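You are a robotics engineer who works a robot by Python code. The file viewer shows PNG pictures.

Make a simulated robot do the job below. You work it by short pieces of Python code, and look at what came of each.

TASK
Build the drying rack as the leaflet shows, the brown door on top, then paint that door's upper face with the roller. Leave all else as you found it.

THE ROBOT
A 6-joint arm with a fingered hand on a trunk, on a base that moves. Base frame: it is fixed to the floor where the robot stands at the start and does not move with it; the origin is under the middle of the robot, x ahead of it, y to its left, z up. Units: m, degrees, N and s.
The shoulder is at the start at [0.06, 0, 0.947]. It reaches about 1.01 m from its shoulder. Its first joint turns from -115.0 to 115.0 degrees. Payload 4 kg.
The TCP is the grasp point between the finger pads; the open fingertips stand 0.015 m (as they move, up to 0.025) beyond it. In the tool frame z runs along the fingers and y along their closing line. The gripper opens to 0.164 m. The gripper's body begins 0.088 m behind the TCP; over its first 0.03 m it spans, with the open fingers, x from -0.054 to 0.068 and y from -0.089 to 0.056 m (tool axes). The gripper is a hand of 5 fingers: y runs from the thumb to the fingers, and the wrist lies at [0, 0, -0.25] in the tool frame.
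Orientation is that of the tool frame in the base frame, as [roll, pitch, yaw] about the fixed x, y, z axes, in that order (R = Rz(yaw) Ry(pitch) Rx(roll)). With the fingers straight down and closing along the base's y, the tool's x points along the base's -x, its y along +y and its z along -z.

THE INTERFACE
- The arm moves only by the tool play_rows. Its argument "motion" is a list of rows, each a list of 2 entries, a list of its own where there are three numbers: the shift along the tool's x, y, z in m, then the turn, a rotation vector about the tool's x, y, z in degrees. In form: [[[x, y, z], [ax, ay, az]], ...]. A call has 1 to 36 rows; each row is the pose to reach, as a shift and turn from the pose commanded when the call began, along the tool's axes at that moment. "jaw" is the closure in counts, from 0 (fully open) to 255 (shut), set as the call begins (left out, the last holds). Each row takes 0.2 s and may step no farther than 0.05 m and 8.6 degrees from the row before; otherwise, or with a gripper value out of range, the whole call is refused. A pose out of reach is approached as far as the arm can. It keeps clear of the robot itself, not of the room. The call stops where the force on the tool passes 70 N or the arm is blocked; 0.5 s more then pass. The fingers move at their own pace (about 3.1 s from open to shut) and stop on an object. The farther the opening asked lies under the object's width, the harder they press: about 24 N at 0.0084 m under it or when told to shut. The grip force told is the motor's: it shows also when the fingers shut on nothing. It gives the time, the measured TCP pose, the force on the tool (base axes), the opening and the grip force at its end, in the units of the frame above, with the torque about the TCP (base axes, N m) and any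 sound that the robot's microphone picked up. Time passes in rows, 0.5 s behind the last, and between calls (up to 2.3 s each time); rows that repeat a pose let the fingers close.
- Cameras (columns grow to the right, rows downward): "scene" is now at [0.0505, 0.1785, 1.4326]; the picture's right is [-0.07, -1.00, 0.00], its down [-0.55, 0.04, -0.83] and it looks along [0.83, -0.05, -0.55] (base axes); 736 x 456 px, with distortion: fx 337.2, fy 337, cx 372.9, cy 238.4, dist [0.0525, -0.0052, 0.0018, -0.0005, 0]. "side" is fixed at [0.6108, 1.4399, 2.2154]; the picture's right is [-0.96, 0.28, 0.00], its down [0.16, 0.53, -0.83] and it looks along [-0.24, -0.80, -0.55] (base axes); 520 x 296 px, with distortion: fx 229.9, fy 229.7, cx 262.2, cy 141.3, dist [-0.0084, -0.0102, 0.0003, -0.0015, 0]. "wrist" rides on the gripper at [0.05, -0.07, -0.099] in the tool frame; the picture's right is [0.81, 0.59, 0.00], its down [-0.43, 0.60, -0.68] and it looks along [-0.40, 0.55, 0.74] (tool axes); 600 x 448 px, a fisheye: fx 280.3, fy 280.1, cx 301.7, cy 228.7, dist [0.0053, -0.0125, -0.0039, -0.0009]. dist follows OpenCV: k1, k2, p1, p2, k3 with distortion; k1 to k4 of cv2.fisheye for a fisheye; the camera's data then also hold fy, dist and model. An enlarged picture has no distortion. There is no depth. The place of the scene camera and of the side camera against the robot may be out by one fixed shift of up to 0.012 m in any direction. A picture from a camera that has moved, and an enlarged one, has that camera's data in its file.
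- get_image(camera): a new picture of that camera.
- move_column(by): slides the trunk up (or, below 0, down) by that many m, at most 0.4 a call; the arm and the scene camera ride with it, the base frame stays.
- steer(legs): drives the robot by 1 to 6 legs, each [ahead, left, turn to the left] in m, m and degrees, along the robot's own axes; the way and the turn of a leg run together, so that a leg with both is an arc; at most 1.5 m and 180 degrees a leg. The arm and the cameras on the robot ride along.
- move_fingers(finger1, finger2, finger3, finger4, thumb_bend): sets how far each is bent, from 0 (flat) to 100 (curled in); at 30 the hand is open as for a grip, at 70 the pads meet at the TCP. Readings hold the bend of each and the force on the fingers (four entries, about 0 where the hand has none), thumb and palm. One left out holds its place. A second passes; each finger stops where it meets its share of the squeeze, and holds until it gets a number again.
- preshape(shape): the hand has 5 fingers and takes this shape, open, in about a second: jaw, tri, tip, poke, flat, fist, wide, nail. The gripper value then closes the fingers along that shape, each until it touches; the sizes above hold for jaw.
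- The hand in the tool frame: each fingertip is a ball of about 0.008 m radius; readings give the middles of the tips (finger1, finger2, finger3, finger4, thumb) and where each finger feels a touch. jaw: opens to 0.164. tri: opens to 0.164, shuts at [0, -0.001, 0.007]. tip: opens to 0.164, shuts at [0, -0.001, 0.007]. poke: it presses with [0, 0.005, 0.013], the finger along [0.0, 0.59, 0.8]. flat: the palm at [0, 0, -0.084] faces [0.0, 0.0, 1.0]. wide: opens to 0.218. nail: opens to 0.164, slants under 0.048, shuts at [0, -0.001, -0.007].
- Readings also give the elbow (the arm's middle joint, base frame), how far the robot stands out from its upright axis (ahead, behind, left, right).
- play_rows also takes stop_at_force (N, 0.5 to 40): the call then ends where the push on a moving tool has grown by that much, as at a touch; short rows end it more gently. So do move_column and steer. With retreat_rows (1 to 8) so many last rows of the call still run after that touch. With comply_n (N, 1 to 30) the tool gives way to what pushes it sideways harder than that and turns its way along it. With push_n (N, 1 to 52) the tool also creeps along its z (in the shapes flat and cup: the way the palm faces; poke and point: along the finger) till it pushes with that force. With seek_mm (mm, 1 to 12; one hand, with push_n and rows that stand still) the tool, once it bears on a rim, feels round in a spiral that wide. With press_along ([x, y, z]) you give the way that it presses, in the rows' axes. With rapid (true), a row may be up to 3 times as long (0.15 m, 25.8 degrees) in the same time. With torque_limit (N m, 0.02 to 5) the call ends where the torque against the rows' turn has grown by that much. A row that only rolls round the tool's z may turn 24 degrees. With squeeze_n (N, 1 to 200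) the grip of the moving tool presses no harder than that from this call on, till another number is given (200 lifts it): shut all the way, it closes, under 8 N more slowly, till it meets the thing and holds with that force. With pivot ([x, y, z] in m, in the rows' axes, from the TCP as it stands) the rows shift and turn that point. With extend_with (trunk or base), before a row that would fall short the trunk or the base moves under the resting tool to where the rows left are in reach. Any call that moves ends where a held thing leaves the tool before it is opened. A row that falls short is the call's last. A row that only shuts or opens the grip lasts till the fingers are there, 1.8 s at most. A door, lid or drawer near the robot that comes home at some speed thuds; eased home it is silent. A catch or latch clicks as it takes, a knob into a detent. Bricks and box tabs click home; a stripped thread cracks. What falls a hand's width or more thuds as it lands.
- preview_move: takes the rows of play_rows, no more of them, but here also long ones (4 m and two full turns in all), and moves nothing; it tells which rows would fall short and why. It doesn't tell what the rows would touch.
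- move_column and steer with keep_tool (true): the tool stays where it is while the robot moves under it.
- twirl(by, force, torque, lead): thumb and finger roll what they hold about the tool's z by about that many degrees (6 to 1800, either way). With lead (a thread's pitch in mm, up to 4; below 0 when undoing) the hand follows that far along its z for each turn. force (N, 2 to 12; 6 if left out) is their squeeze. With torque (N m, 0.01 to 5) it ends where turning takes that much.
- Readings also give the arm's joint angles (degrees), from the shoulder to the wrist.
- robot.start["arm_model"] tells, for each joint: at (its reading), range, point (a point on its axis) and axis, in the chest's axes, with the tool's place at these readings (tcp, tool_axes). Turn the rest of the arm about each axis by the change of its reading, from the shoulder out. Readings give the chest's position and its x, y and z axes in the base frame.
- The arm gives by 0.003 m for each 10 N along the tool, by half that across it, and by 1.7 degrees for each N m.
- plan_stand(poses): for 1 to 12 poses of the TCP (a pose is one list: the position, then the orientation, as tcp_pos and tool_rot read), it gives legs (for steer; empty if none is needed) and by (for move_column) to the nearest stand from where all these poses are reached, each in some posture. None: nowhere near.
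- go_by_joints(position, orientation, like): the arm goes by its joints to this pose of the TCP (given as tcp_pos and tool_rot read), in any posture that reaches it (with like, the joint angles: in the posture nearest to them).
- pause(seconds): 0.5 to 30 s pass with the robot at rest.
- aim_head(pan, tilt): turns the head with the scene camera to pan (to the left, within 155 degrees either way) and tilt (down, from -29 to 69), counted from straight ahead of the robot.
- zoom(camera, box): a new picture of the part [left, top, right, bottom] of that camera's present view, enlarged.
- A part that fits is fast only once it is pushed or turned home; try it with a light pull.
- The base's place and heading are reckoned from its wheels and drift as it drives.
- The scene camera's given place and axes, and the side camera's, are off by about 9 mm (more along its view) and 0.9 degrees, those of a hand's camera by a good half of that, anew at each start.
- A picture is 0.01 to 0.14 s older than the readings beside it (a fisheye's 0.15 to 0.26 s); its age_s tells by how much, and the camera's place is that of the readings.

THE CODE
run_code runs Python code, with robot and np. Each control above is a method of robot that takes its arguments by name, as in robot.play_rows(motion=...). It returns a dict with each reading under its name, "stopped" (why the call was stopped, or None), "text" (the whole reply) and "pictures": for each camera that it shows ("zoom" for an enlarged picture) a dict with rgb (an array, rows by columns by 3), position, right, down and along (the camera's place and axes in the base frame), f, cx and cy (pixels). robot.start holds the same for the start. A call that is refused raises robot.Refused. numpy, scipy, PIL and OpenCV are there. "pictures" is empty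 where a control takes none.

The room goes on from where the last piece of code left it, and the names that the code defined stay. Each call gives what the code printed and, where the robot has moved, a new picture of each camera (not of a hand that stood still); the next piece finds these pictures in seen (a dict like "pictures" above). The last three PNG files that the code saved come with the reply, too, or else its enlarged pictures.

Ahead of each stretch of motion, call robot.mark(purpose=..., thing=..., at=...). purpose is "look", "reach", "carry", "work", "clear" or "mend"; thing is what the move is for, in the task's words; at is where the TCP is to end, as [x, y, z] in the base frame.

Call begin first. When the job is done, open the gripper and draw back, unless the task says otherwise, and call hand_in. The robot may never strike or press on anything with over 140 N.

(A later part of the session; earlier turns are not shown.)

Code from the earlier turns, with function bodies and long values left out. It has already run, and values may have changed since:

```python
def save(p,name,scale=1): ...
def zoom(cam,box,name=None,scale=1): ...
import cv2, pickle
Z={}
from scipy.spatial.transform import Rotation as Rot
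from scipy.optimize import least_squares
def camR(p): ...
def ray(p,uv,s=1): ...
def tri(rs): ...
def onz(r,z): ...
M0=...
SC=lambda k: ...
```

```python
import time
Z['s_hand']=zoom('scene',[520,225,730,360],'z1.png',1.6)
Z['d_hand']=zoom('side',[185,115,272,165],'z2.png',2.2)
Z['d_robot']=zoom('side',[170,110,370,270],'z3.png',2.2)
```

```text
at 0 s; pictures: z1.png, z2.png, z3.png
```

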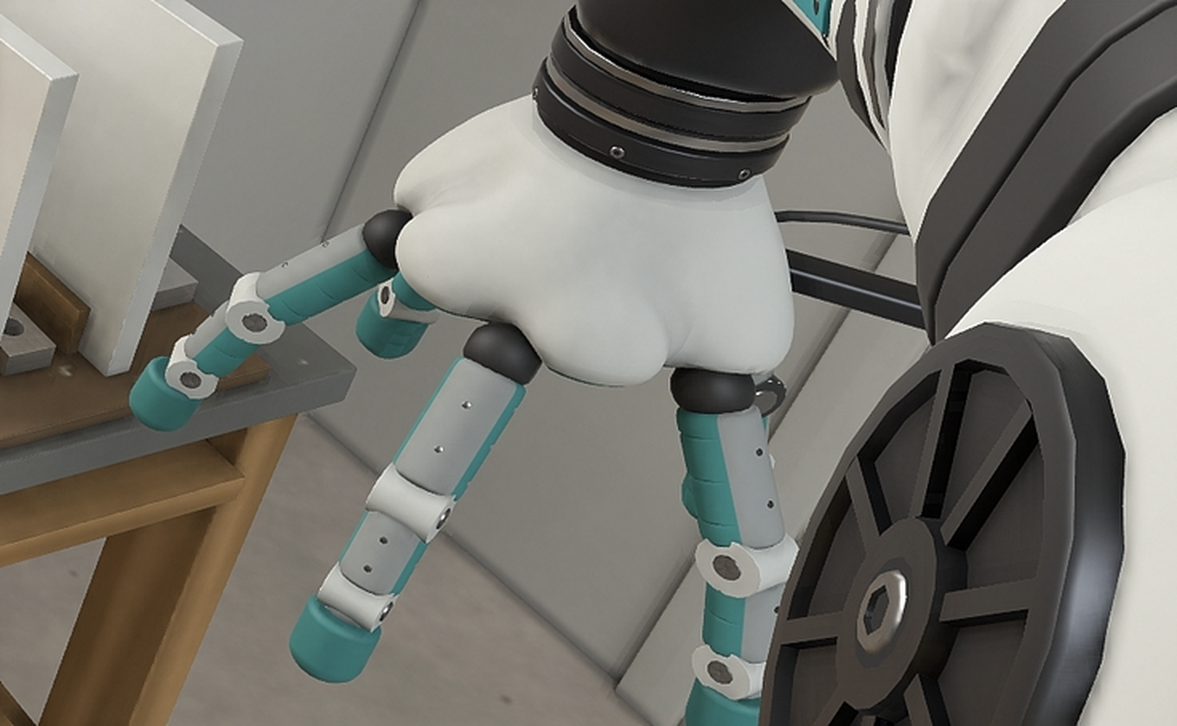

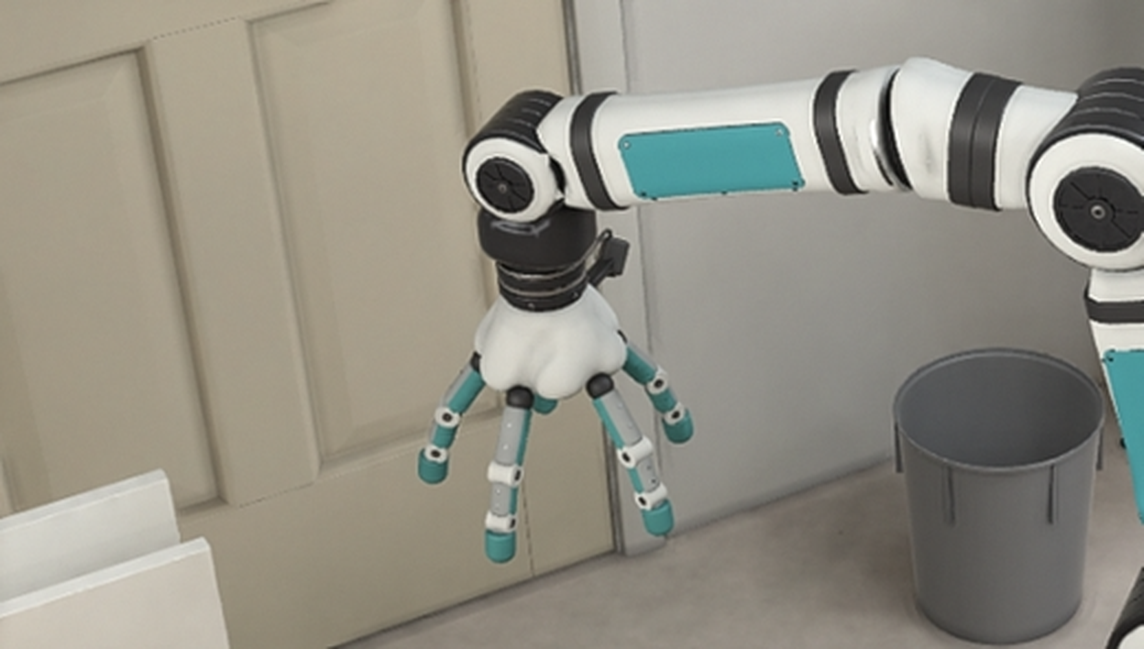

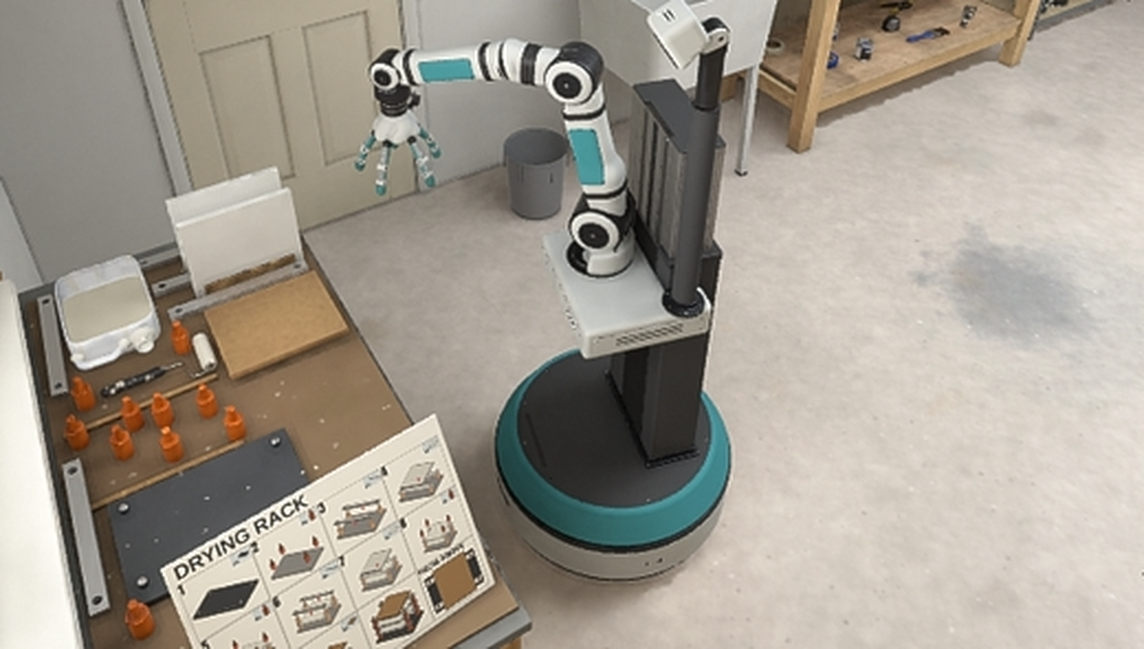

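```python
def RT(r): return Rot.from_euler('xyz',r['tool_rot'],degrees=True).as_matrix(),np.array(r['tcp_pos'])
R0,p0=RT(robot.start)
tips=np.array(robot.start['fingertips'])@R0.T+p0
print(tips)
def proj(p,X,s=1,Rc=None,pc=None):
    Rc=camR(p) if Rc is None else Rc; pc=np.array(p['position']) if pc is None else pc
    q=(np.atleast_2d(X)-pc)@Rc
    if p.get('model')=='fisheye':
        r=np.hypot(q[:,0],q[:,1]); t=np.arctan2(r,q[:,2]); k=p['dist']
        td=t*(1+k[0]*t**2+k[1]*t**4+k[2]*t**6+k[3]*t**8)
        uv=np.c_[p['f']*td*q[:,0]/r+p['cx'],p['fy']*td*q[:,1]/r+p['cy']]
    else:
        x=q[:,0]/q[:,2];y=q[:,1]/q[:,2]
        if 'dist' in p:
            k1,k2,p1,p2,k3=p['dist'];r2=x*x+y*y;g=1+k1*r2+k2*r2**2+k3*r2**3
            x,y=x*g+2*p1*x*y+p2*(r2+2*x*x),y*g+p1*(r2+2*y*y)+2*p2*x*y
        uv=np.c_[p['f']*x+p['cx'],p.get('fy',p['f'])*y+p['cy']]
    uv=(uv+0.5)*s-0.5
    return uv if np.ndim(X)>1 else uv[0]
M1=dict(M0)
M1['d1_nlb']=[('s_doorsb',(503,603))]
M1['d1_flb']=[('s_doorsb',(91,160)),('d_doors',(362,467))]
M1['d2_nlb']=[('s_doorsb',(754,539))]
M1['stud_fr']=[('s_plate',(683,131))]
M1['stud_nl']=[('s_plate',(357,578))]
M1['tip4']=[('s_hand',(160,402)),('d_hand',(432,469))]
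M1['tip3']=[('s_hand',(330,650)),('d_hand',(500,547))]
M1['tip5']=[('s_hand',(388,330))]
M1['tip2']=[('d_hand',(658,519))]
M1['tip1']=[('d_hand',(680,428))]
names=list(M1)
X0=[]
for k in names:
    v=M1[k]
    if len(v)>1: X0.append(tri([ray(Z[a],b,SC(a)) for a,b in v])[0])
    elif k.startswith('tip'): X0.append(tips[int(k[3])-1])
    else: X0.append(onz(ray(Z[v[0][0]],v[0][1],1.6),0.84 if 'stud' in k else 0.81))
def corr(p,c):
    R=camR(p); return R@Rot.from_rotvec(c[:3]).as_matrix(), np.array(p['position'])+R@c[3:6]
def res(x):
    c={'s':x[:6],'d':x[6:12]}; P=dict(zip(names,x[12:].reshape(-1,3))); o=[]
    for k,v in M1.items():
        for a,b in v:
            Rc,pc=corr(Z[a],c[a[0]]); o+=list((proj(Z[a],P[k],SC(a),Rc,pc)-b)/(4 if 'tip' in k else 1.5))
    for i in range(5): o+=list((P['tip%d'%(i+1)]-tips[i])/0.001)
    for g in [list('ABCDEFGHIJK'),['stud_fl','stud_fr','stud_nl','stud_nr'],['barback_l','bartray_l','bar1_far','bar1_near'],['brown_fl','brown_fr','brown_nl','brown_nr'],['d1_fl','d1_nl','d2_fl','d2_nl'],['d1_nlb','d1_flb','d2_nlb']]:
        z=np.array([P[k][2] for k in g]); o+=list((z-z.mean())/0.0004)
    for a,b in [('d1_nl','d1_nlb'),('d1_fl','d1_flb'),('d2_nl','d2_nlb')]: o+=list((P[a]-P[b])[:2]/0.002)
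    L=np.linalg.norm
    o.append((P['brown_fl']-P['brown_fr'])@(P['brown_nr']-P['brown_fr'])/0.2/0.0004)
    o.append((P['stud_fl']-P['stud_fr'])@(P['stud_nr']-P['stud_fr'])/0.2/0.0004)
    o+=list((P['stud_fl']-P['stud_fr']-P['stud_nl']+P['stud_nr'])/0.0004)
    l=L(P['bar1_far']-P['bar1_near'])
    o+=[(L(P['barback_l']-P['barback_r'])-l)/0.0004,(L(P['stud_fr']-P['stud_nr'])-l)/0.0004]
    o+=list(x[:3]/0.012)+list(x[3:6]/0.009)+list(x[6:9]/0.012)+list(x[9:12]/0.009)
    return np.array(o)
s=least_squares(res,np.r_[np.zeros(12),np.ravel(X0)],loss='soft_l1')
print(s.cost,np.degrees(s.x[:3]),s.x[3:6],np.degrees(s.x[6:9]),s.x[9:12])
P=dict(zip(names,s.x[12:].reshape(-1,3)))
cS,cD=s.x[:6].copy(),s.x[6:12].copy()
for k in names: print(k,P[k],[np.round(proj(Z[a],P[k],SC(a),*corr(Z[a],cS if a[0]=='s' else cD))-b,1) for a,b in M1[k]])
for a,b in [('stud_fr','stud_nr'),('stud_fl','stud_fr'),('bar1_far','bar1_near'),('brown_fl','brown_nl'),('brown_fl','brown_fr'),('d1_fl','d1_nl'),('d1_nl','d1_nlb')]:
    d=P[a]-P[b]; print(a,b,np.linalg.norm(d),np.degrees(np.arctan2(d[1],d[0])))
```

```text
[[ 0.3627 -0.2894  0.9735]
 [ 0.3946 -0.1876  0.9743]
 [ 0.5004 -0.1884  0.9739]
 [ 0.5322 -0.2886  0.9741]
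 [ 0.4468 -0.351   0.9736]]
293.5570419982629 [ 0.1296  0.5661 -0.1152] [ 0.084   0.056  -0.0112] [-0.069   0.0128  0.2553] [-0.0107  0.009  -0.0069]
A [1.1507 0.0884 0.7849] [array([-0.3, -0.3]), array([ 0.1, -0.5])]
B [ 1.1491 -0.0082  0.7849] [array([-0.2, -0.8]), array([ 0.4, -0.2])]
C [1.066  0.1376 0.785 ] [array([0. , 0.2]), array([-0.1,  0. ])]
D [1.0517 0.0739 0.7851] [array([0. , 0.5]), array([-0.4, -0. ])]
E [0.9965 0.0799 0.785 ] [array([-0.1,  0.2]), array([-0.3, -0.3])]
F [0.9764 0.1697 0.7851] [array([ 0.4, -0. ]), array([0.2, 1. ])]
G [0.9122 0.0814 0.7851] [array([-0.3,  1. ]), array([-1.1, -1. ])]
H [0.8597 0.1547 0.7851] [array([-0.2,  0.9]), array([-1.1, -0.4])]
I [ 0.9653 -0.1094  0.785 ] [array([-0.3,  0.7]), array([-0.7, -0.9])]
J [1.0139 0.5036 0.7849] [array([-0.4, -0.1]), array([-0.2, -0.6])]
K [1.017  0.6393 0.7849] [array([ 0.3, -0.9]), array([0.8, 0.4])]
stud_fl [1.0141 0.4375 0.7402] [array([-0.4, -0.6]), array([-0.5, -0. ])]
stud_nr [0.7869 0.2144 0.7404] [array([0.1, 1.2]), array([-0.2, -0.5])]
barback_l [1.0873 0.4395 0.7221] [array([1.3, 0.3]), array([0.2, 1.1])]
barback_r [1.151  0.1715 0.734 ] [array([ 0.1, -0.5]), array([0.5, 0.6])]
bartray_l [ 1.2069 -0.0639  0.7219] [array([ 0.3, -1.2]), array([0.8, 0.9])]
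bar1_far [ 0.9757 -0.2184  0.722 ] [array([ 0.4, -0.2]), array([1.2, 0.7])]
bar1_near [ 0.7097 -0.2914  0.7219] [array([-0.3, -0.7]), array([ 0.2, -0.6])]
brown_fl [0.8626 0.0289 0.7443] [array([0.2, 1.1]), array([-1.6,  0.4])]
brown_fr [ 0.9163 -0.1766  0.7442] [array([-0.5,  0.9]), array([-0.4, -1.6])]
brown_nr [ 0.6717 -0.2405  0.744 ] [array([-0.1, -0.6]), array([ 0.9, -1. ])]
brown_nl [ 0.6185 -0.0347  0.7442] [array([ 0. , -0.3]), array([0.6, 0.1])]
d1_fl [ 0.9396 -0.262   0.9196] [array([-0.1,  0.2]), array([-0.3, -0.9])]
d1_nl [ 0.6944 -0.3263  0.9196] [array([ 0.1, -0.1]), array([ 0.1, -0.3])]
d2_fl [ 0.9632 -0.3553  0.9198] [array([0.4, 0.3]), array([-0.3,  1.5])]
d2_nl [ 0.7186 -0.4195  0.9196] [array([ 0.2, -0.2]), array([0.4, 0. ])]
d1_nlb [ 0.6939 -0.3275  0.7071] [array([-0.2, -0. ])]
d1_flb [ 0.9397 -0.2631  0.7071] [array([-0.2, -0.2]), array([0.3, 0.1])]
d2_nlb [ 0.7176 -0.421   0.7071] [array([-0.2, -0.1])]
stud_fr [1.0538 0.2828 0.7402] [array([-0.2, -0.1])]
stud_nl [0.7472 0.3691 0.7403] [array([0.2, 0.1])]
tip4 [ 0.5323 -0.2882  0.9736] [array([  12.7, -200.4]), array([4.2, 7.2])]
tip3 [ 0.4998 -0.1898  0.9737] [array([-378.5, -383.3]), array([3.3, 3.1])]
tip5 [ 0.4492 -0.3501  0.9739] [array([78.7, 11.8])]
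tip2 [ 0.3945 -0.1878  0.9745] [array([-1.1,  4.7])]
tip1 [ 0.3623 -0.2895  0.9737] [array([-5.8,  6.4])]
stud_fr stud_nr 0.27559524921293005 14.38036471572434
stud_fl stud_fr 0.15971997730847323 104.40052882542889
bar1_far bar1_near 0.275728343601356 15.339445332463953
brown_fl brown_nl 0.2523088066660576 14.593024514870184
brown_fl brown_fr 0.21241815617463378 104.64071253588575
d1_fl d1_nl 0.25352949557745075 14.6710514794133
d1_nl d1_nlb 0.21245669974672146 70.3120646881986
at 0 s; pictures: none, as the robot has not moved
```

```python
print(proj(Z['s_hand'],tips,1.6)); print(proj(Z['d_hand'],tips,2.2))
M1['tip3']=[('s_hand',(160,402)),('d_hand',(500,547))]
M1['tip2']=[('s_hand',(330,650)),('d_hand',(658,519))]
M1['tip4']=[('s_hand',(388,330)),('d_hand',(432,469))]
M1['tip5']=[('d_hand',(545,400))]
s=least_squares(res,np.r_[np.zeros(12),np.ravel(X0)],loss='soft_l1')
print(s.cost,np.degrees(s.x[:3]),s.x[3:6],np.degrees(s.x[6:9]),s.x[9:12])
P=dict(zip(names,s.x[12:].reshape(-1,3)))
cS,cD=s.x[:6].copy(),s.x[6:12].copy()
for k in names: print(k,P[k],[np.round(proj(Z[a],P[k],SC(a),*corr(Z[a],cS if a[0]=='s' else cD))-b,1) for a,b in M1[k]])
for a,b in [('stud_fr','stud_nr'),('stud_fl','stud_fr'),('bar1_far','bar1_near'),('brown_fl','brown_nl'),('brown_fl','brown_fr'),('d1_fl','d1_nl'),('d1_nl','d1_nlb')]:
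    d=P[a]-P[b]; print(a,b,np.linalg.norm(d),np.degrees(np.arctan2(d[1],d[0])))
```

```text
[[790.1443 742.2432]
 [391.5677 669.3196]
 [219.6137 423.1825]
 [440.8791 349.2993]
 [775.4212 515.5743]]
[[657.8659 449.7659]
 [639.6852 539.8501]
 [484.7611 566.5922]
 [419.0327 489.5853]
 [526.961  421.1461]]
13.075914334661775 [ 0.2222  0.1999 -0.2783] [ 0.0131  0.0095 -0.0053] [-0.209  -0.17   -0.0637] [-0.0065  0.0067  0.0044]
A [1.1175 0.1657 0.8589] [array([-0.3, -0.2]), array([ 0. , -0.6])]
B [1.1165 0.075  0.8588] [array([-0.2, -0.7]), array([ 0.4, -0.3])]
C [1.0376 0.2113 0.859 ] [array([0. , 0.2]), array([-0.1,  0.1])]
D [1.0243 0.1514 0.859 ] [array([0. , 0.5]), array([-0.3, -0. ])]
E [0.9723 0.1567 0.8589] [array([-0.1,  0.2]), array([-0.2, -0.3])]
F [0.953  0.2409 0.859 ] [array([ 0.5, -0.1]), array([0.3, 1.1])]
G [0.8929 0.1576 0.859 ] [array([-0.3,  0.9]), array([-1. , -0.9])]
H [0.8432 0.226  0.859 ] [array([-0.1,  0.9]), array([-1. , -0.3])]
I [ 0.9439 -0.0213  0.859 ] [array([-0.3,  0.6]), array([-0.6, -0.9])]
J [0.9868 0.5551 0.8588] [array([-0.3, -0.3]), array([-0. , -0.4])]
K [0.989  0.6828 0.8589] [array([ 0.4, -1.1]), array([1.1, 0.6])]
stud_fl [0.9871 0.4929 0.8168] [array([-0.3, -0.4]), array([-0.3, -0.3])]
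stud_nr [0.7745 0.2817 0.817 ] [array([0.1, 1.1]), array([-0.7, -0.4])]
barback_l [1.056  0.4956 0.8   ] [array([0.7, 0.3]), array([0.2, 1. ])]
barback_r [1.1174 0.2437 0.8109] [array([ 0.3, -0.3]), array([0.2, 0.4])]
bartray_l [1.1709 0.0231 0.7998] [array([ 0.1, -0.9]), array([0.6, 0.4])]
bar1_far [ 0.9542 -0.1233  0.7999] [array([ 0.2, -0.2]), array([0.9, 0.4])]
bar1_near [ 0.7043 -0.1932  0.7998] [array([-0.2, -0.3]), array([-0.1, -0.4])]
brown_fl [0.8465 0.1081 0.821 ] [array([0. , 0.9]), array([-1.6,  0.2])]
brown_fr [ 0.8979 -0.0844  0.8209] [array([-0.6,  0.8]), array([-0.3, -1.9])]
brown_nr [ 0.6682 -0.1458  0.8207] [array([-0.1, -0.6]), array([ 0.7, -0.8])]
brown_nl [0.6171 0.0469 0.8208] [array([ 0.1, -0.2]), array([0.3, 0.2])]
d1_fl [ 0.9207 -0.1649  0.9852] [array([0., 0.]), array([-0.1, -0.3])]
d1_nl [ 0.6902 -0.2264  0.9851] [array([ 0.3, -0.4]), array([0.5, 0.8])]
d2_fl [ 0.9433 -0.2523  0.9853] [array([0.4, 0.1]), array([-0.2,  2. ])]
d2_nl [ 0.7135 -0.3137  0.9851] [array([ 0.4, -0.5]), array([0.7, 1.1])]
d1_nlb [ 0.6899 -0.2273  0.7859] [array([-0.1,  0. ])]
d1_flb [ 0.9206 -0.1655  0.7858] [array([-0.2,  0. ]), array([ 0. , -0.2])]
d2_nlb [ 0.7127 -0.3148  0.7859] [array([-0.2, -0.1])]
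stud_fr [1.0254 0.3478 0.8169] [array([-0.2, -0. ])]
stud_nl [0.7362 0.4268 0.8169] [array([-0.,  0.])]
tip4 [ 0.5326 -0.2888  0.9744] [array([-1.1,  2.3]), array([ 3.6, -0.7])]
tip3 [ 0.501  -0.1879  0.9739] [array([3.5, 1.4]), array([ 1.5, -0.8])]
tip5 [ 0.4468 -0.351   0.9736] [array([-0.9,  0.6])]
tip2 [ 0.394  -0.1878  0.974 ] [array([-0.9, -3.4]), array([0.1, 0.2])]
tip1 [ 0.3624 -0.2894  0.9736] [array([-4.4,  1.2])]
stud_fr stud_nr 0.25942502302311027 14.76197736480341
stud_fl stud_fr 0.15008387267766185 104.77275846909043
bar1_far bar1_near 0.25948426239532013 15.627248876017068
brown_fl brown_nl 0.23741764924245734 14.933116086797503
brown_fl brown_fr 0.19925452357309692 104.9624797310095
d1_fl d1_nl 0.23857011245645734 14.948370565099516
d1_nl d1_nlb 0.19927536262753043 74.5652586445101
at 0 s; pictures: none, as the robot has not moved
```

```python
Z['s_tray']=zoom('scene',[380,180,503,256],'z1.png',1.6)
Z['s_sill']=zoom('scene',[150,110,450,295],'z2.png',1.6)
Z['s_front']=zoom('scene',[280,270,590,456],'z3.png',1.6)
```

```text
at 0 s; pictures: z1.png, z2.png, z3.png
```

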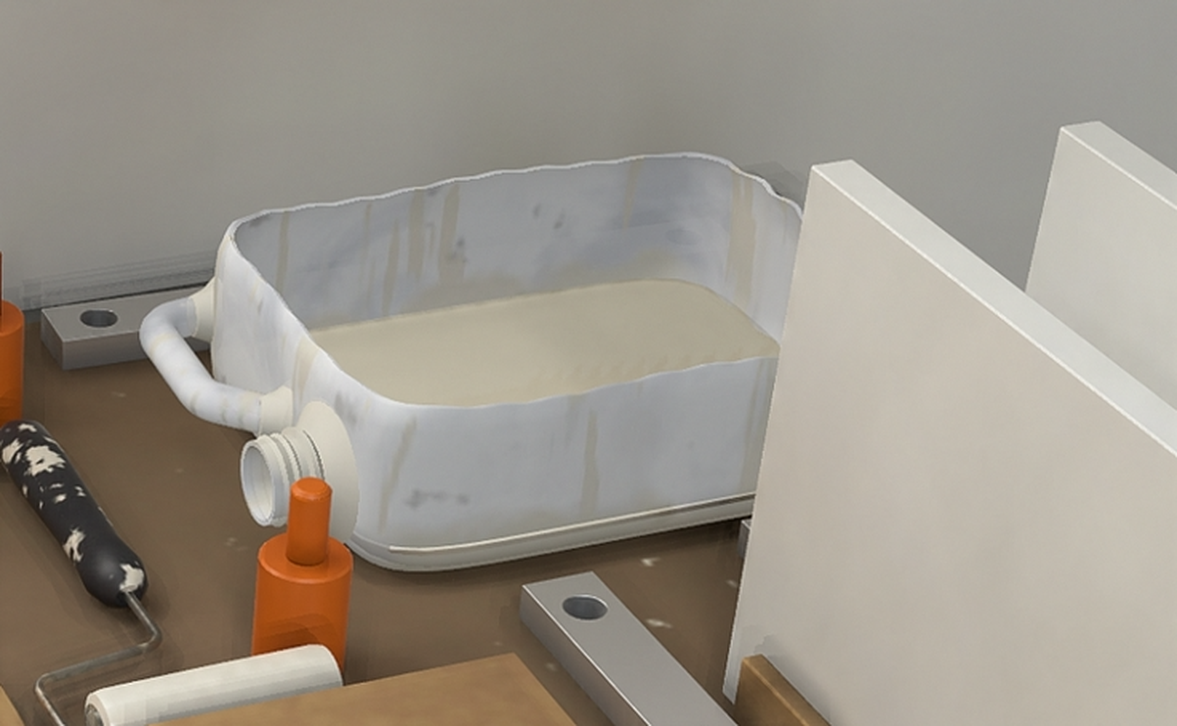

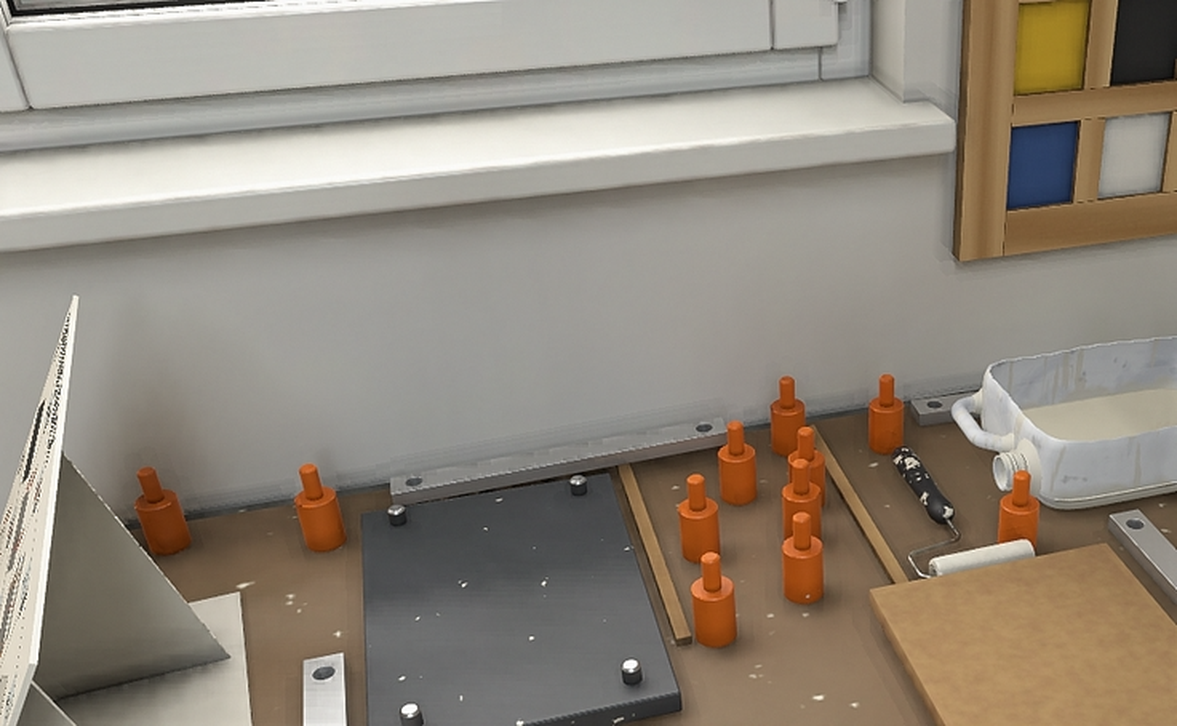

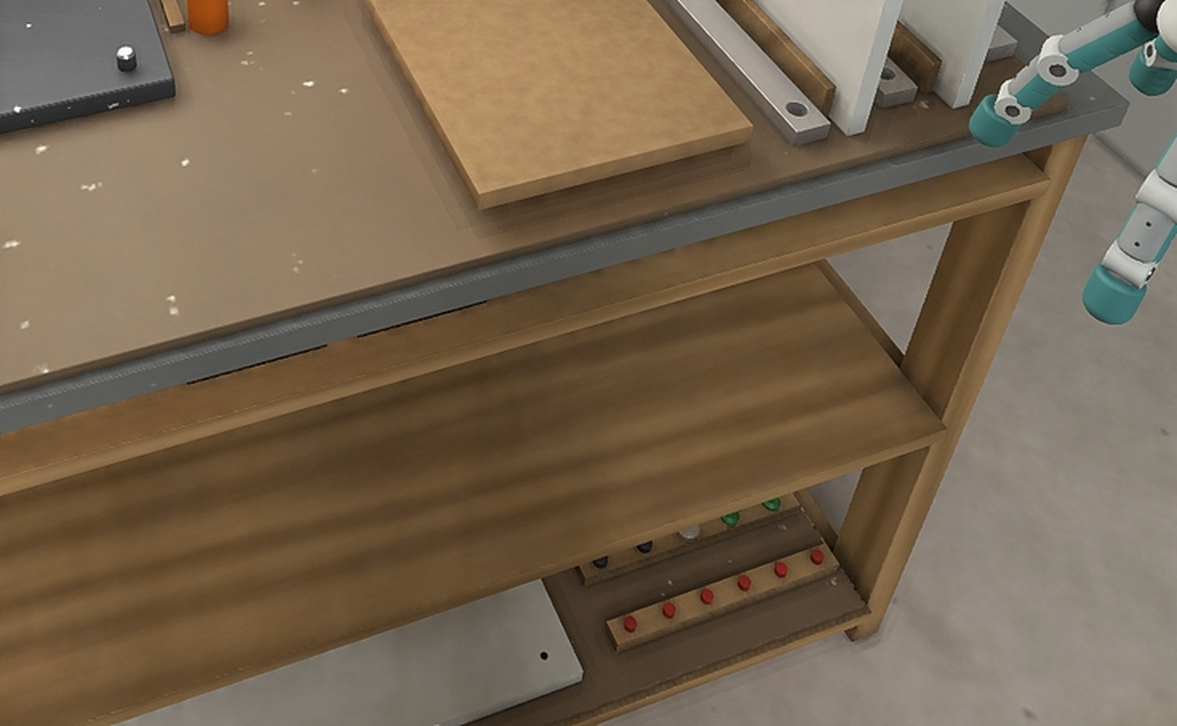

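```python
Z['d_tray']=zoom('side',[110,163,197,213],'z1.png',2.2)
Z['d_all']=zoom('side',[70,150,320,296],'z2.png',2.2)
Z['s_leaf']=zoom('scene',[40,180,400,450],'z3.png',1.6)
```

```text
at 0 s; pictures: z1.png, z2.png, z3.png
```

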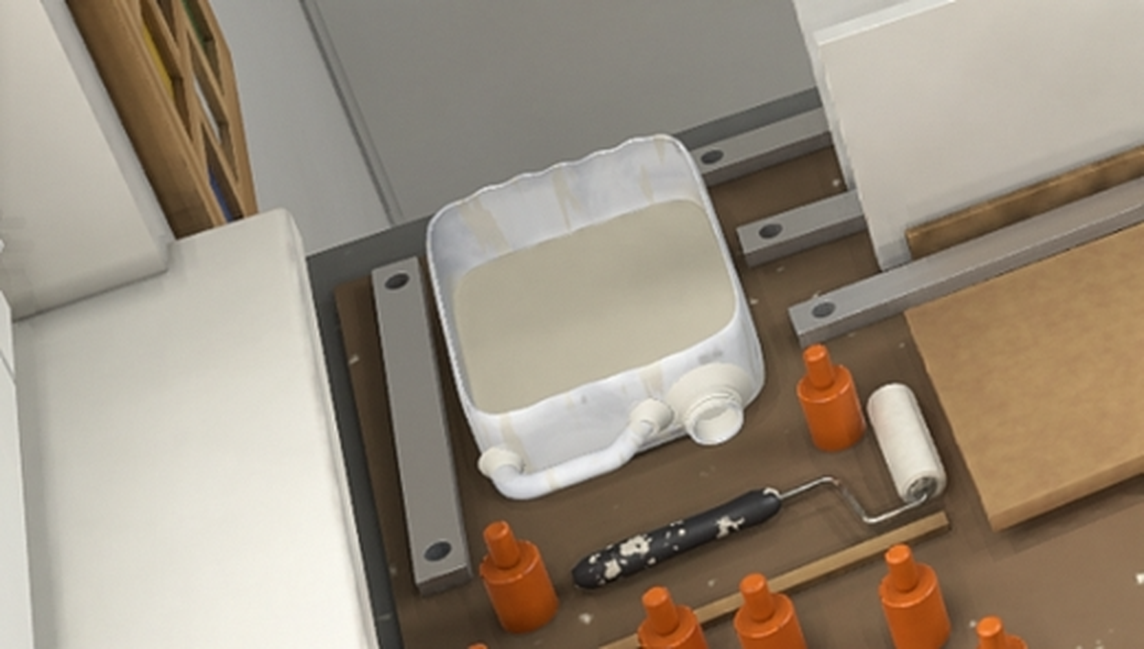

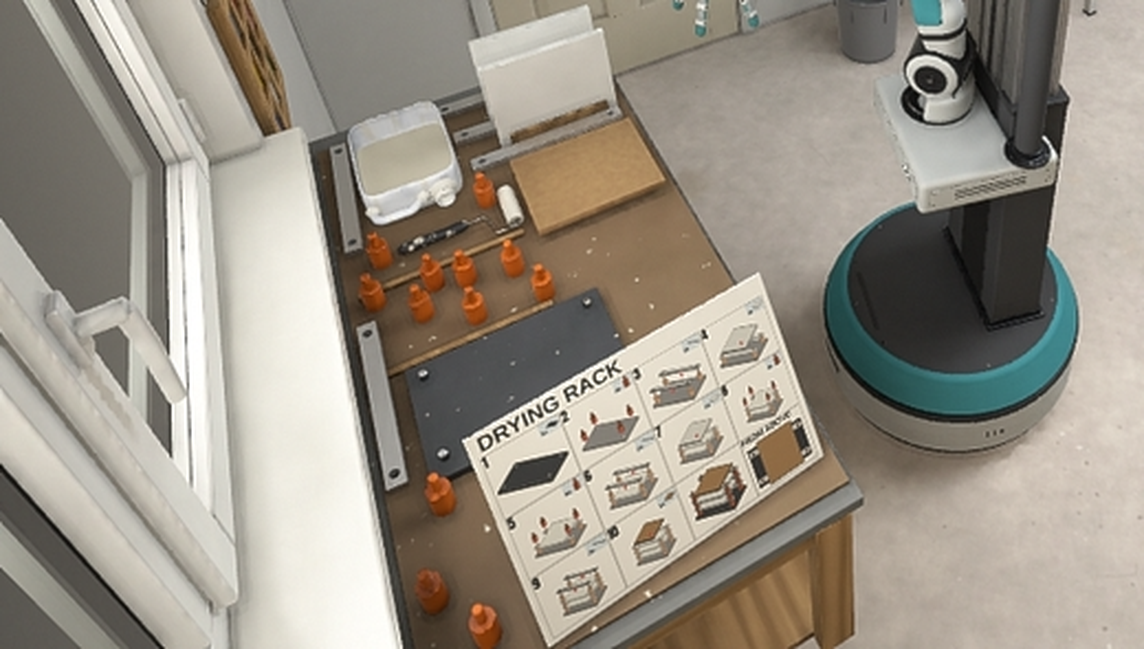

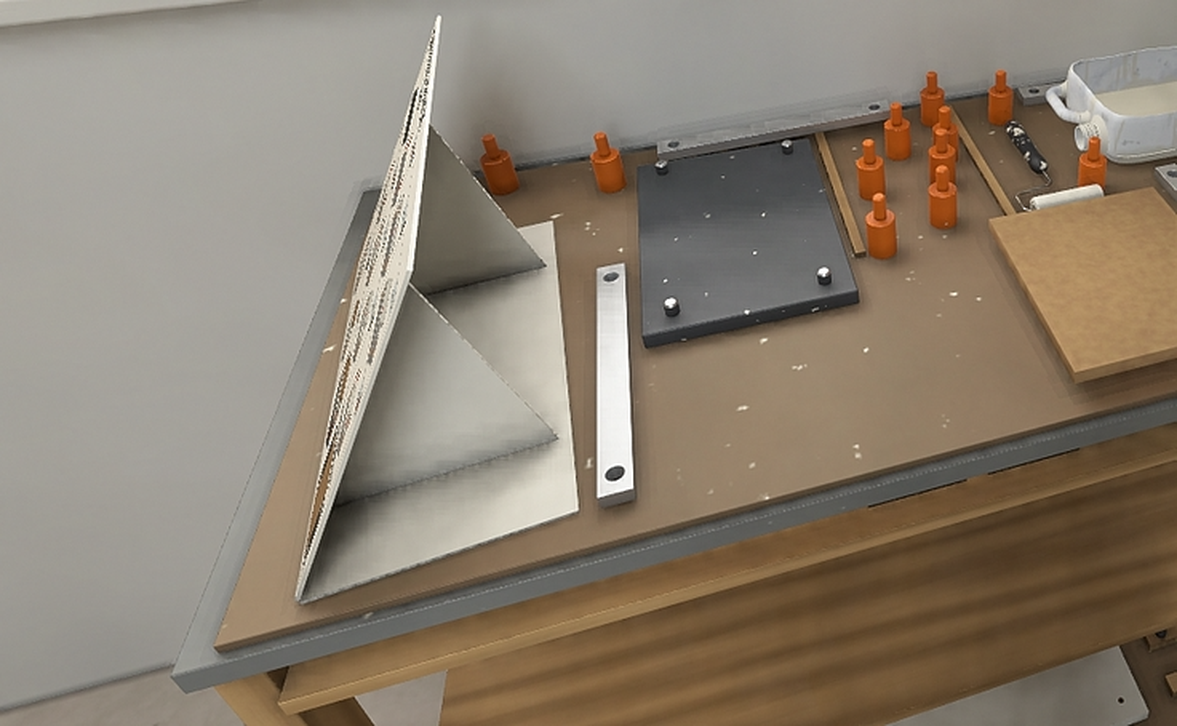

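```python
TH=np.radians(14.85)
RB=Rot.from_rotvec([0,0,TH]).as_matrix()   # bench -> base
def toB(X): return np.asarray(X)@RB
def fromB(X): return np.asarray(X)@RB.T
def ray0(k,uv):
    p=dict(Z[k]); Rc,pc=corr(p,cS if k[0]=='s' else cD)
    p['right'],p['down'],p['along']=Rc.T; p['position']=pc
    return ray(p,uv,SC(k))
def T0(*a):
    x,e=tri([ray0(k,uv) for k,uv in a]); return toB(x),np.round(e,4)
def Z0(k,uv,z): return toB(onz(ray0(k,uv),z))
for k in names: print(k,toB(P[k]))
zb=0.7858
print('L',Z0('d_left',(619,550),0.859))
print('sill corner top',T0(('s_sill',(953,122)),('d_tray',(289,210))))
print('sill wall',T0(('s_sill',(905,100)),('d_tray',(168,268))))
print('leaf top far',T0(('s_leaf',(438,16)),('d_all',(463,438))))
print('leaf top near',T0(('s_leaf',(409,272)),('d_all',(758,272))))
print('leaf bot near',T0(('s_leaf',(298,600)),('d_all',(823,457))))
print('leaf bot far',Z0('d_all',(550,645),zb))
print('leaf foot',Z0('s_leaf',(553,221),zb),Z0('s_leaf',(579,511),zb))
print('bench corner NL',T0(('s_leaf',(171,675)),('d_all',(863,497))))
print('mat corner NL',T0(('s_leaf',(215,646)),('d_all',(849,478))))
print('bench NR',Z0('s_front',(1128,103),zb-0.005),'mat NR',Z0('s_front',(1067,100),zb))
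print('mat FR',Z0('d_tray',(335,288),zb))
print('leg',Z0('s_front',(857,641),0),Z0('s_front',(878,630),0))
print('bar0',Z0('s_plate',(190,508),0.8),Z0('s_leaf',(616,473),0.8))
print('bar3 r',Z0('d_tray',(397,281),0.8),'corners',[Z0('d_tray',q,0.8) for q in [(372,268),(416,257),(417,582),(465,569)]])
print('bar5 far',Z0('d_tray',(770,230),0.8),'near',Z0('s_doorsb',(594,455),0.8))
print('bar6 far',Z0('d_tray',(711,157),0.8),'near corner',Z0('s_doorsb',(904,378),0.8))
print('plate',[Z0('s_plate',q,0.803) for q in [(264,197),(746,121),(881,543),(279,673)]])
print('plate bottom',[Z0('s_plate',q,zb) for q in [(885,578),(285,708)]])
print('stick1',Z0('s_plate',(888,438),0.792),Z0('s_plate',(772,105),0.792),'stick2',Z0('d_mid',(750,232),0.792),Z0('d_mid',(265,425),0.792))
print('roller handle end',T0(('s_sp',(678,232)),('d_mid',(388,290))),'front',T0(('s_sp',(786,380)),('d_mid',(585,211))))
print('roller end',T0(('s_sp',(749,500)),('d_mid',(729,204))),T0(('s_sp',(972,452)),('d_mid',(694,112))))
print('tray rim fl',T0(('s_tray',(231,228)),('d_tray',(483,410))),'nl',T0(('s_tray',(392,402)),('d_tray',(730,315))))
print('tray rim fr',T0(('s_tray',(715,156)),('d_tray',(433,218))))
print('holder',Z0('s_doorsb',(462,490),0.82),Z0('s_doorsb',(718,425),0.82), T0(('s_doorsb',(110,128)),('d_doors',(389,429))))
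```

```text
A [ 1.1226 -0.1263  0.8589]
B [ 1.0984 -0.2137  0.8588]
C [ 1.0571 -0.0617  0.859 ]
D [ 1.0289 -0.1162  0.859 ]
E [ 0.98   -0.0977  0.8589]
F [ 0.9829 -0.0113  0.859 ]
G [ 0.9035 -0.0765  0.859 ]
H [0.8729 0.0024 0.859 ]
I [ 0.9069 -0.2625  0.859 ]
J [1.0961 0.2837 0.8588]
K [1.131  0.4065 0.8589]
stud_fl [1.0805 0.2235 0.8168]
stud_nr [0.8208 0.0738 0.817 ]
barback_l [1.1477 0.2084 0.8   ]
barback_r [ 1.1426 -0.0508  0.8109]
bartray_l [ 1.1378 -0.2777  0.7998]
bar1_far [ 0.8907 -0.3638  0.7999]
bar1_near [ 0.6313 -0.3673  0.7998]
brown_fl [ 0.8459 -0.1125  0.821 ]
brown_fr [ 0.8463 -0.3117  0.8209]
brown_nr [ 0.6085 -0.3122  0.8207]
brown_nl [ 0.6085 -0.1128  0.8208]
d1_fl [ 0.8477 -0.3954  0.9852]
d1_nl [ 0.6091 -0.3958  0.9851]
d2_fl [ 0.8472 -0.4856  0.9853]
d2_nl [ 0.6092 -0.4861  0.9851]
d1_nlb [ 0.6087 -0.3965  0.7859]
d1_flb [ 0.8474 -0.3959  0.7858]
d2_nlb [ 0.6083 -0.4869  0.7859]
stud_fr [1.0803 0.0734 0.8169]
stud_nl [0.821  0.2239 0.8169]
tip4 [ 0.4407 -0.4157  0.9744]
tip3 [ 0.4362 -0.31    0.9739]
tip5 [ 0.3419 -0.4538  0.9736]
tip2 [ 0.3327 -0.2825  0.974 ]
tip1 [ 0.2761 -0.3726  0.9736]
L [1.0824 0.4833 0.859 ]
sill corner top (array([ 1.1394, -0.2845,  1.0744]), array([0.0011, 0.0011]))
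sill wall (array([ 1.1993, -0.2624,  1.0787]), array([0.0008, 0.0008]))
leaf top far (array([1.0349, 0.3891, 1.0519]), array([0.0019, 0.0019]))
leaf top near (array([0.6198, 0.3486, 1.0505]), array([0.0016, 0.0016]))
leaf bot near (array([0.6064, 0.4984, 0.7899]), array([0.0001, 0.0001]))
leaf bot far [1.0199 0.5333 0.7858]
leaf foot [1.0439 0.3493 0.7858] [0.6252 0.3087 0.7858]
bench corner NL (array([0.5824, 0.5733, 0.7768]), array([0.0005, 0.0005]))
mat corner NL (array([0.5883, 0.5446, 0.7876]), array([0.0009, 0.0009]))
bench NR [ 0.5772 -0.6178  0.7808] mat NR [ 0.5899 -0.5719  0.7858]
mat FR [ 1.1656 -0.5695  0.7858]
leg [ 0.5978 -0.5978  0.    ] [ 0.6004 -0.6265  0.    ]
bar0 [0.9004 0.2826 0.8   ] [0.6418 0.2778 0.8   ]
bar3 r [ 1.1275 -0.5373  0.8   ] corners [array([ 1.1401, -0.5592,  0.8   ]), array([ 1.1134, -0.5552,  0.8   ]), array([ 1.1517, -0.2587,  0.8   ]), array([ 1.1257, -0.2544,  0.8   ])]
bar5 far [ 0.9039 -0.4589  0.8   ] near [ 0.6434 -0.4517  0.8   ]
bar6 far [ 0.9227 -0.5556  0.8   ] near corner [ 0.6436 -0.5701  0.8   ]
plate [array([1.1048, 0.2524, 0.803 ]), array([1.1025, 0.043 , 0.803 ]), array([0.798 , 0.0445, 0.803 ]), array([0.7964, 0.2529, 0.803 ])]
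plate bottom [array([0.7983, 0.0442, 0.7858]), array([0.7976, 0.2541, 0.7858])]
stick1 [0.8703 0.0273 0.792 ] [1.1309 0.0272 0.792 ] stick2 [ 0.8693 -0.1545  0.792 ] [ 1.1457 -0.1555  0.792 ]
roller handle end (array([ 1.0673, -0.2179,  0.7959]), array([0., 0.])) front (array([ 0.9522, -0.2188,  0.7974]), array([0.0002, 0.0002]))
roller end (array([ 0.8756, -0.1737,  0.8042]), array([0.0017, 0.0017])) (array([ 0.8747, -0.2576,  0.8073]), array([0.0011, 0.0011]))
tray rim fl (array([ 1.0905, -0.3133,  0.8595]), array([0.0021, 0.0021])) nl (array([ 0.9451, -0.3121,  0.8643]), array([0.0027, 0.0027]))
tray rim fr (array([ 1.0933, -0.523 ,  0.8538]), array([0.0016, 0.0016]))
holder [ 0.6246 -0.3854  0.82  ] [ 0.6253 -0.4772  0.82  ] (array([ 0.8256, -0.3863,  0.8168]), array([0.0005, 0.0005]))
at 0 s; pictures: none, as the robot has not moved
```

```python
def toT(X): return (fromB(X)-p0)@R0
def pj0(k,X):
    return proj(Z[k],X,SC(k),*corr(Z[k],cS if k[0]=='s' else cD))
print('cam',pj0('d_hand',robot.start['pictures']['wrist']['position']),pj0('s_hand',robot.start['pictures']['wrist']['position']))
print('wrist',pj0('d_hand',p0+R0@[0,0,-0.25]))
for n,a,b in [('f3 base',(392,238),(519,398)),('f3 pip',(252,308),(503,474)),('f3 dip',(188,368),(501,522)),('f2 base',(503,352),(599,386)),('f2 pip',(410,503),(636,452)),('f2 dip',(357,598),(652,497))]:
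    x,e=T0(('s_hand',a),('d_hand',b)); t=toT(x); print(n,t,np.hypot(t[0],t[1]),e)
for z in [-0.1,-0.13,-0.15,-0.17]:
    print(z,toT(Z0('d_hand',(617,257),p0[2]-z)))
Z['d_wr']=zoom('side',[212,115,255,150],'z1.png',2.2)
w=zoom('wrist',[120,200,360,400],'z2.png',1.8)
```

```text
cam [605.3546 283.7416] [928.6136 364.065 ]
wrist [529.9339 152.3663]
f3 base [-0.0279  0.0378 -0.0859] 0.04696101339281017 [0. 0.]
f3 pip [-0.046   0.0606 -0.0428] 0.07605032782053445 [0.0001 0.0001]
f3 dip [-0.0518  0.0707 -0.0111] 0.08763364859931251 [0.0001 0.0001]
f2 base [ 0.026   0.0367 -0.0854] 0.04492914305722899 [0.0008 0.0008]
f2 pip [ 0.0438  0.0605 -0.0434] 0.07469609635321126 [0.0007 0.0007]
f2 dip [ 0.0508  0.0696 -0.0106] 0.08612104929180239 [0.0008 0.0008]
-0.1 [ 0.0628 -0.0967 -0.1   ]
-0.13 [ 0.0567 -0.0489 -0.13  ]
-0.15 [ 0.0526 -0.017  -0.15  ]
-0.17 [ 0.0486  0.0149 -0.17  ]
at 0 s; pictures: z1.png, z2.png
```

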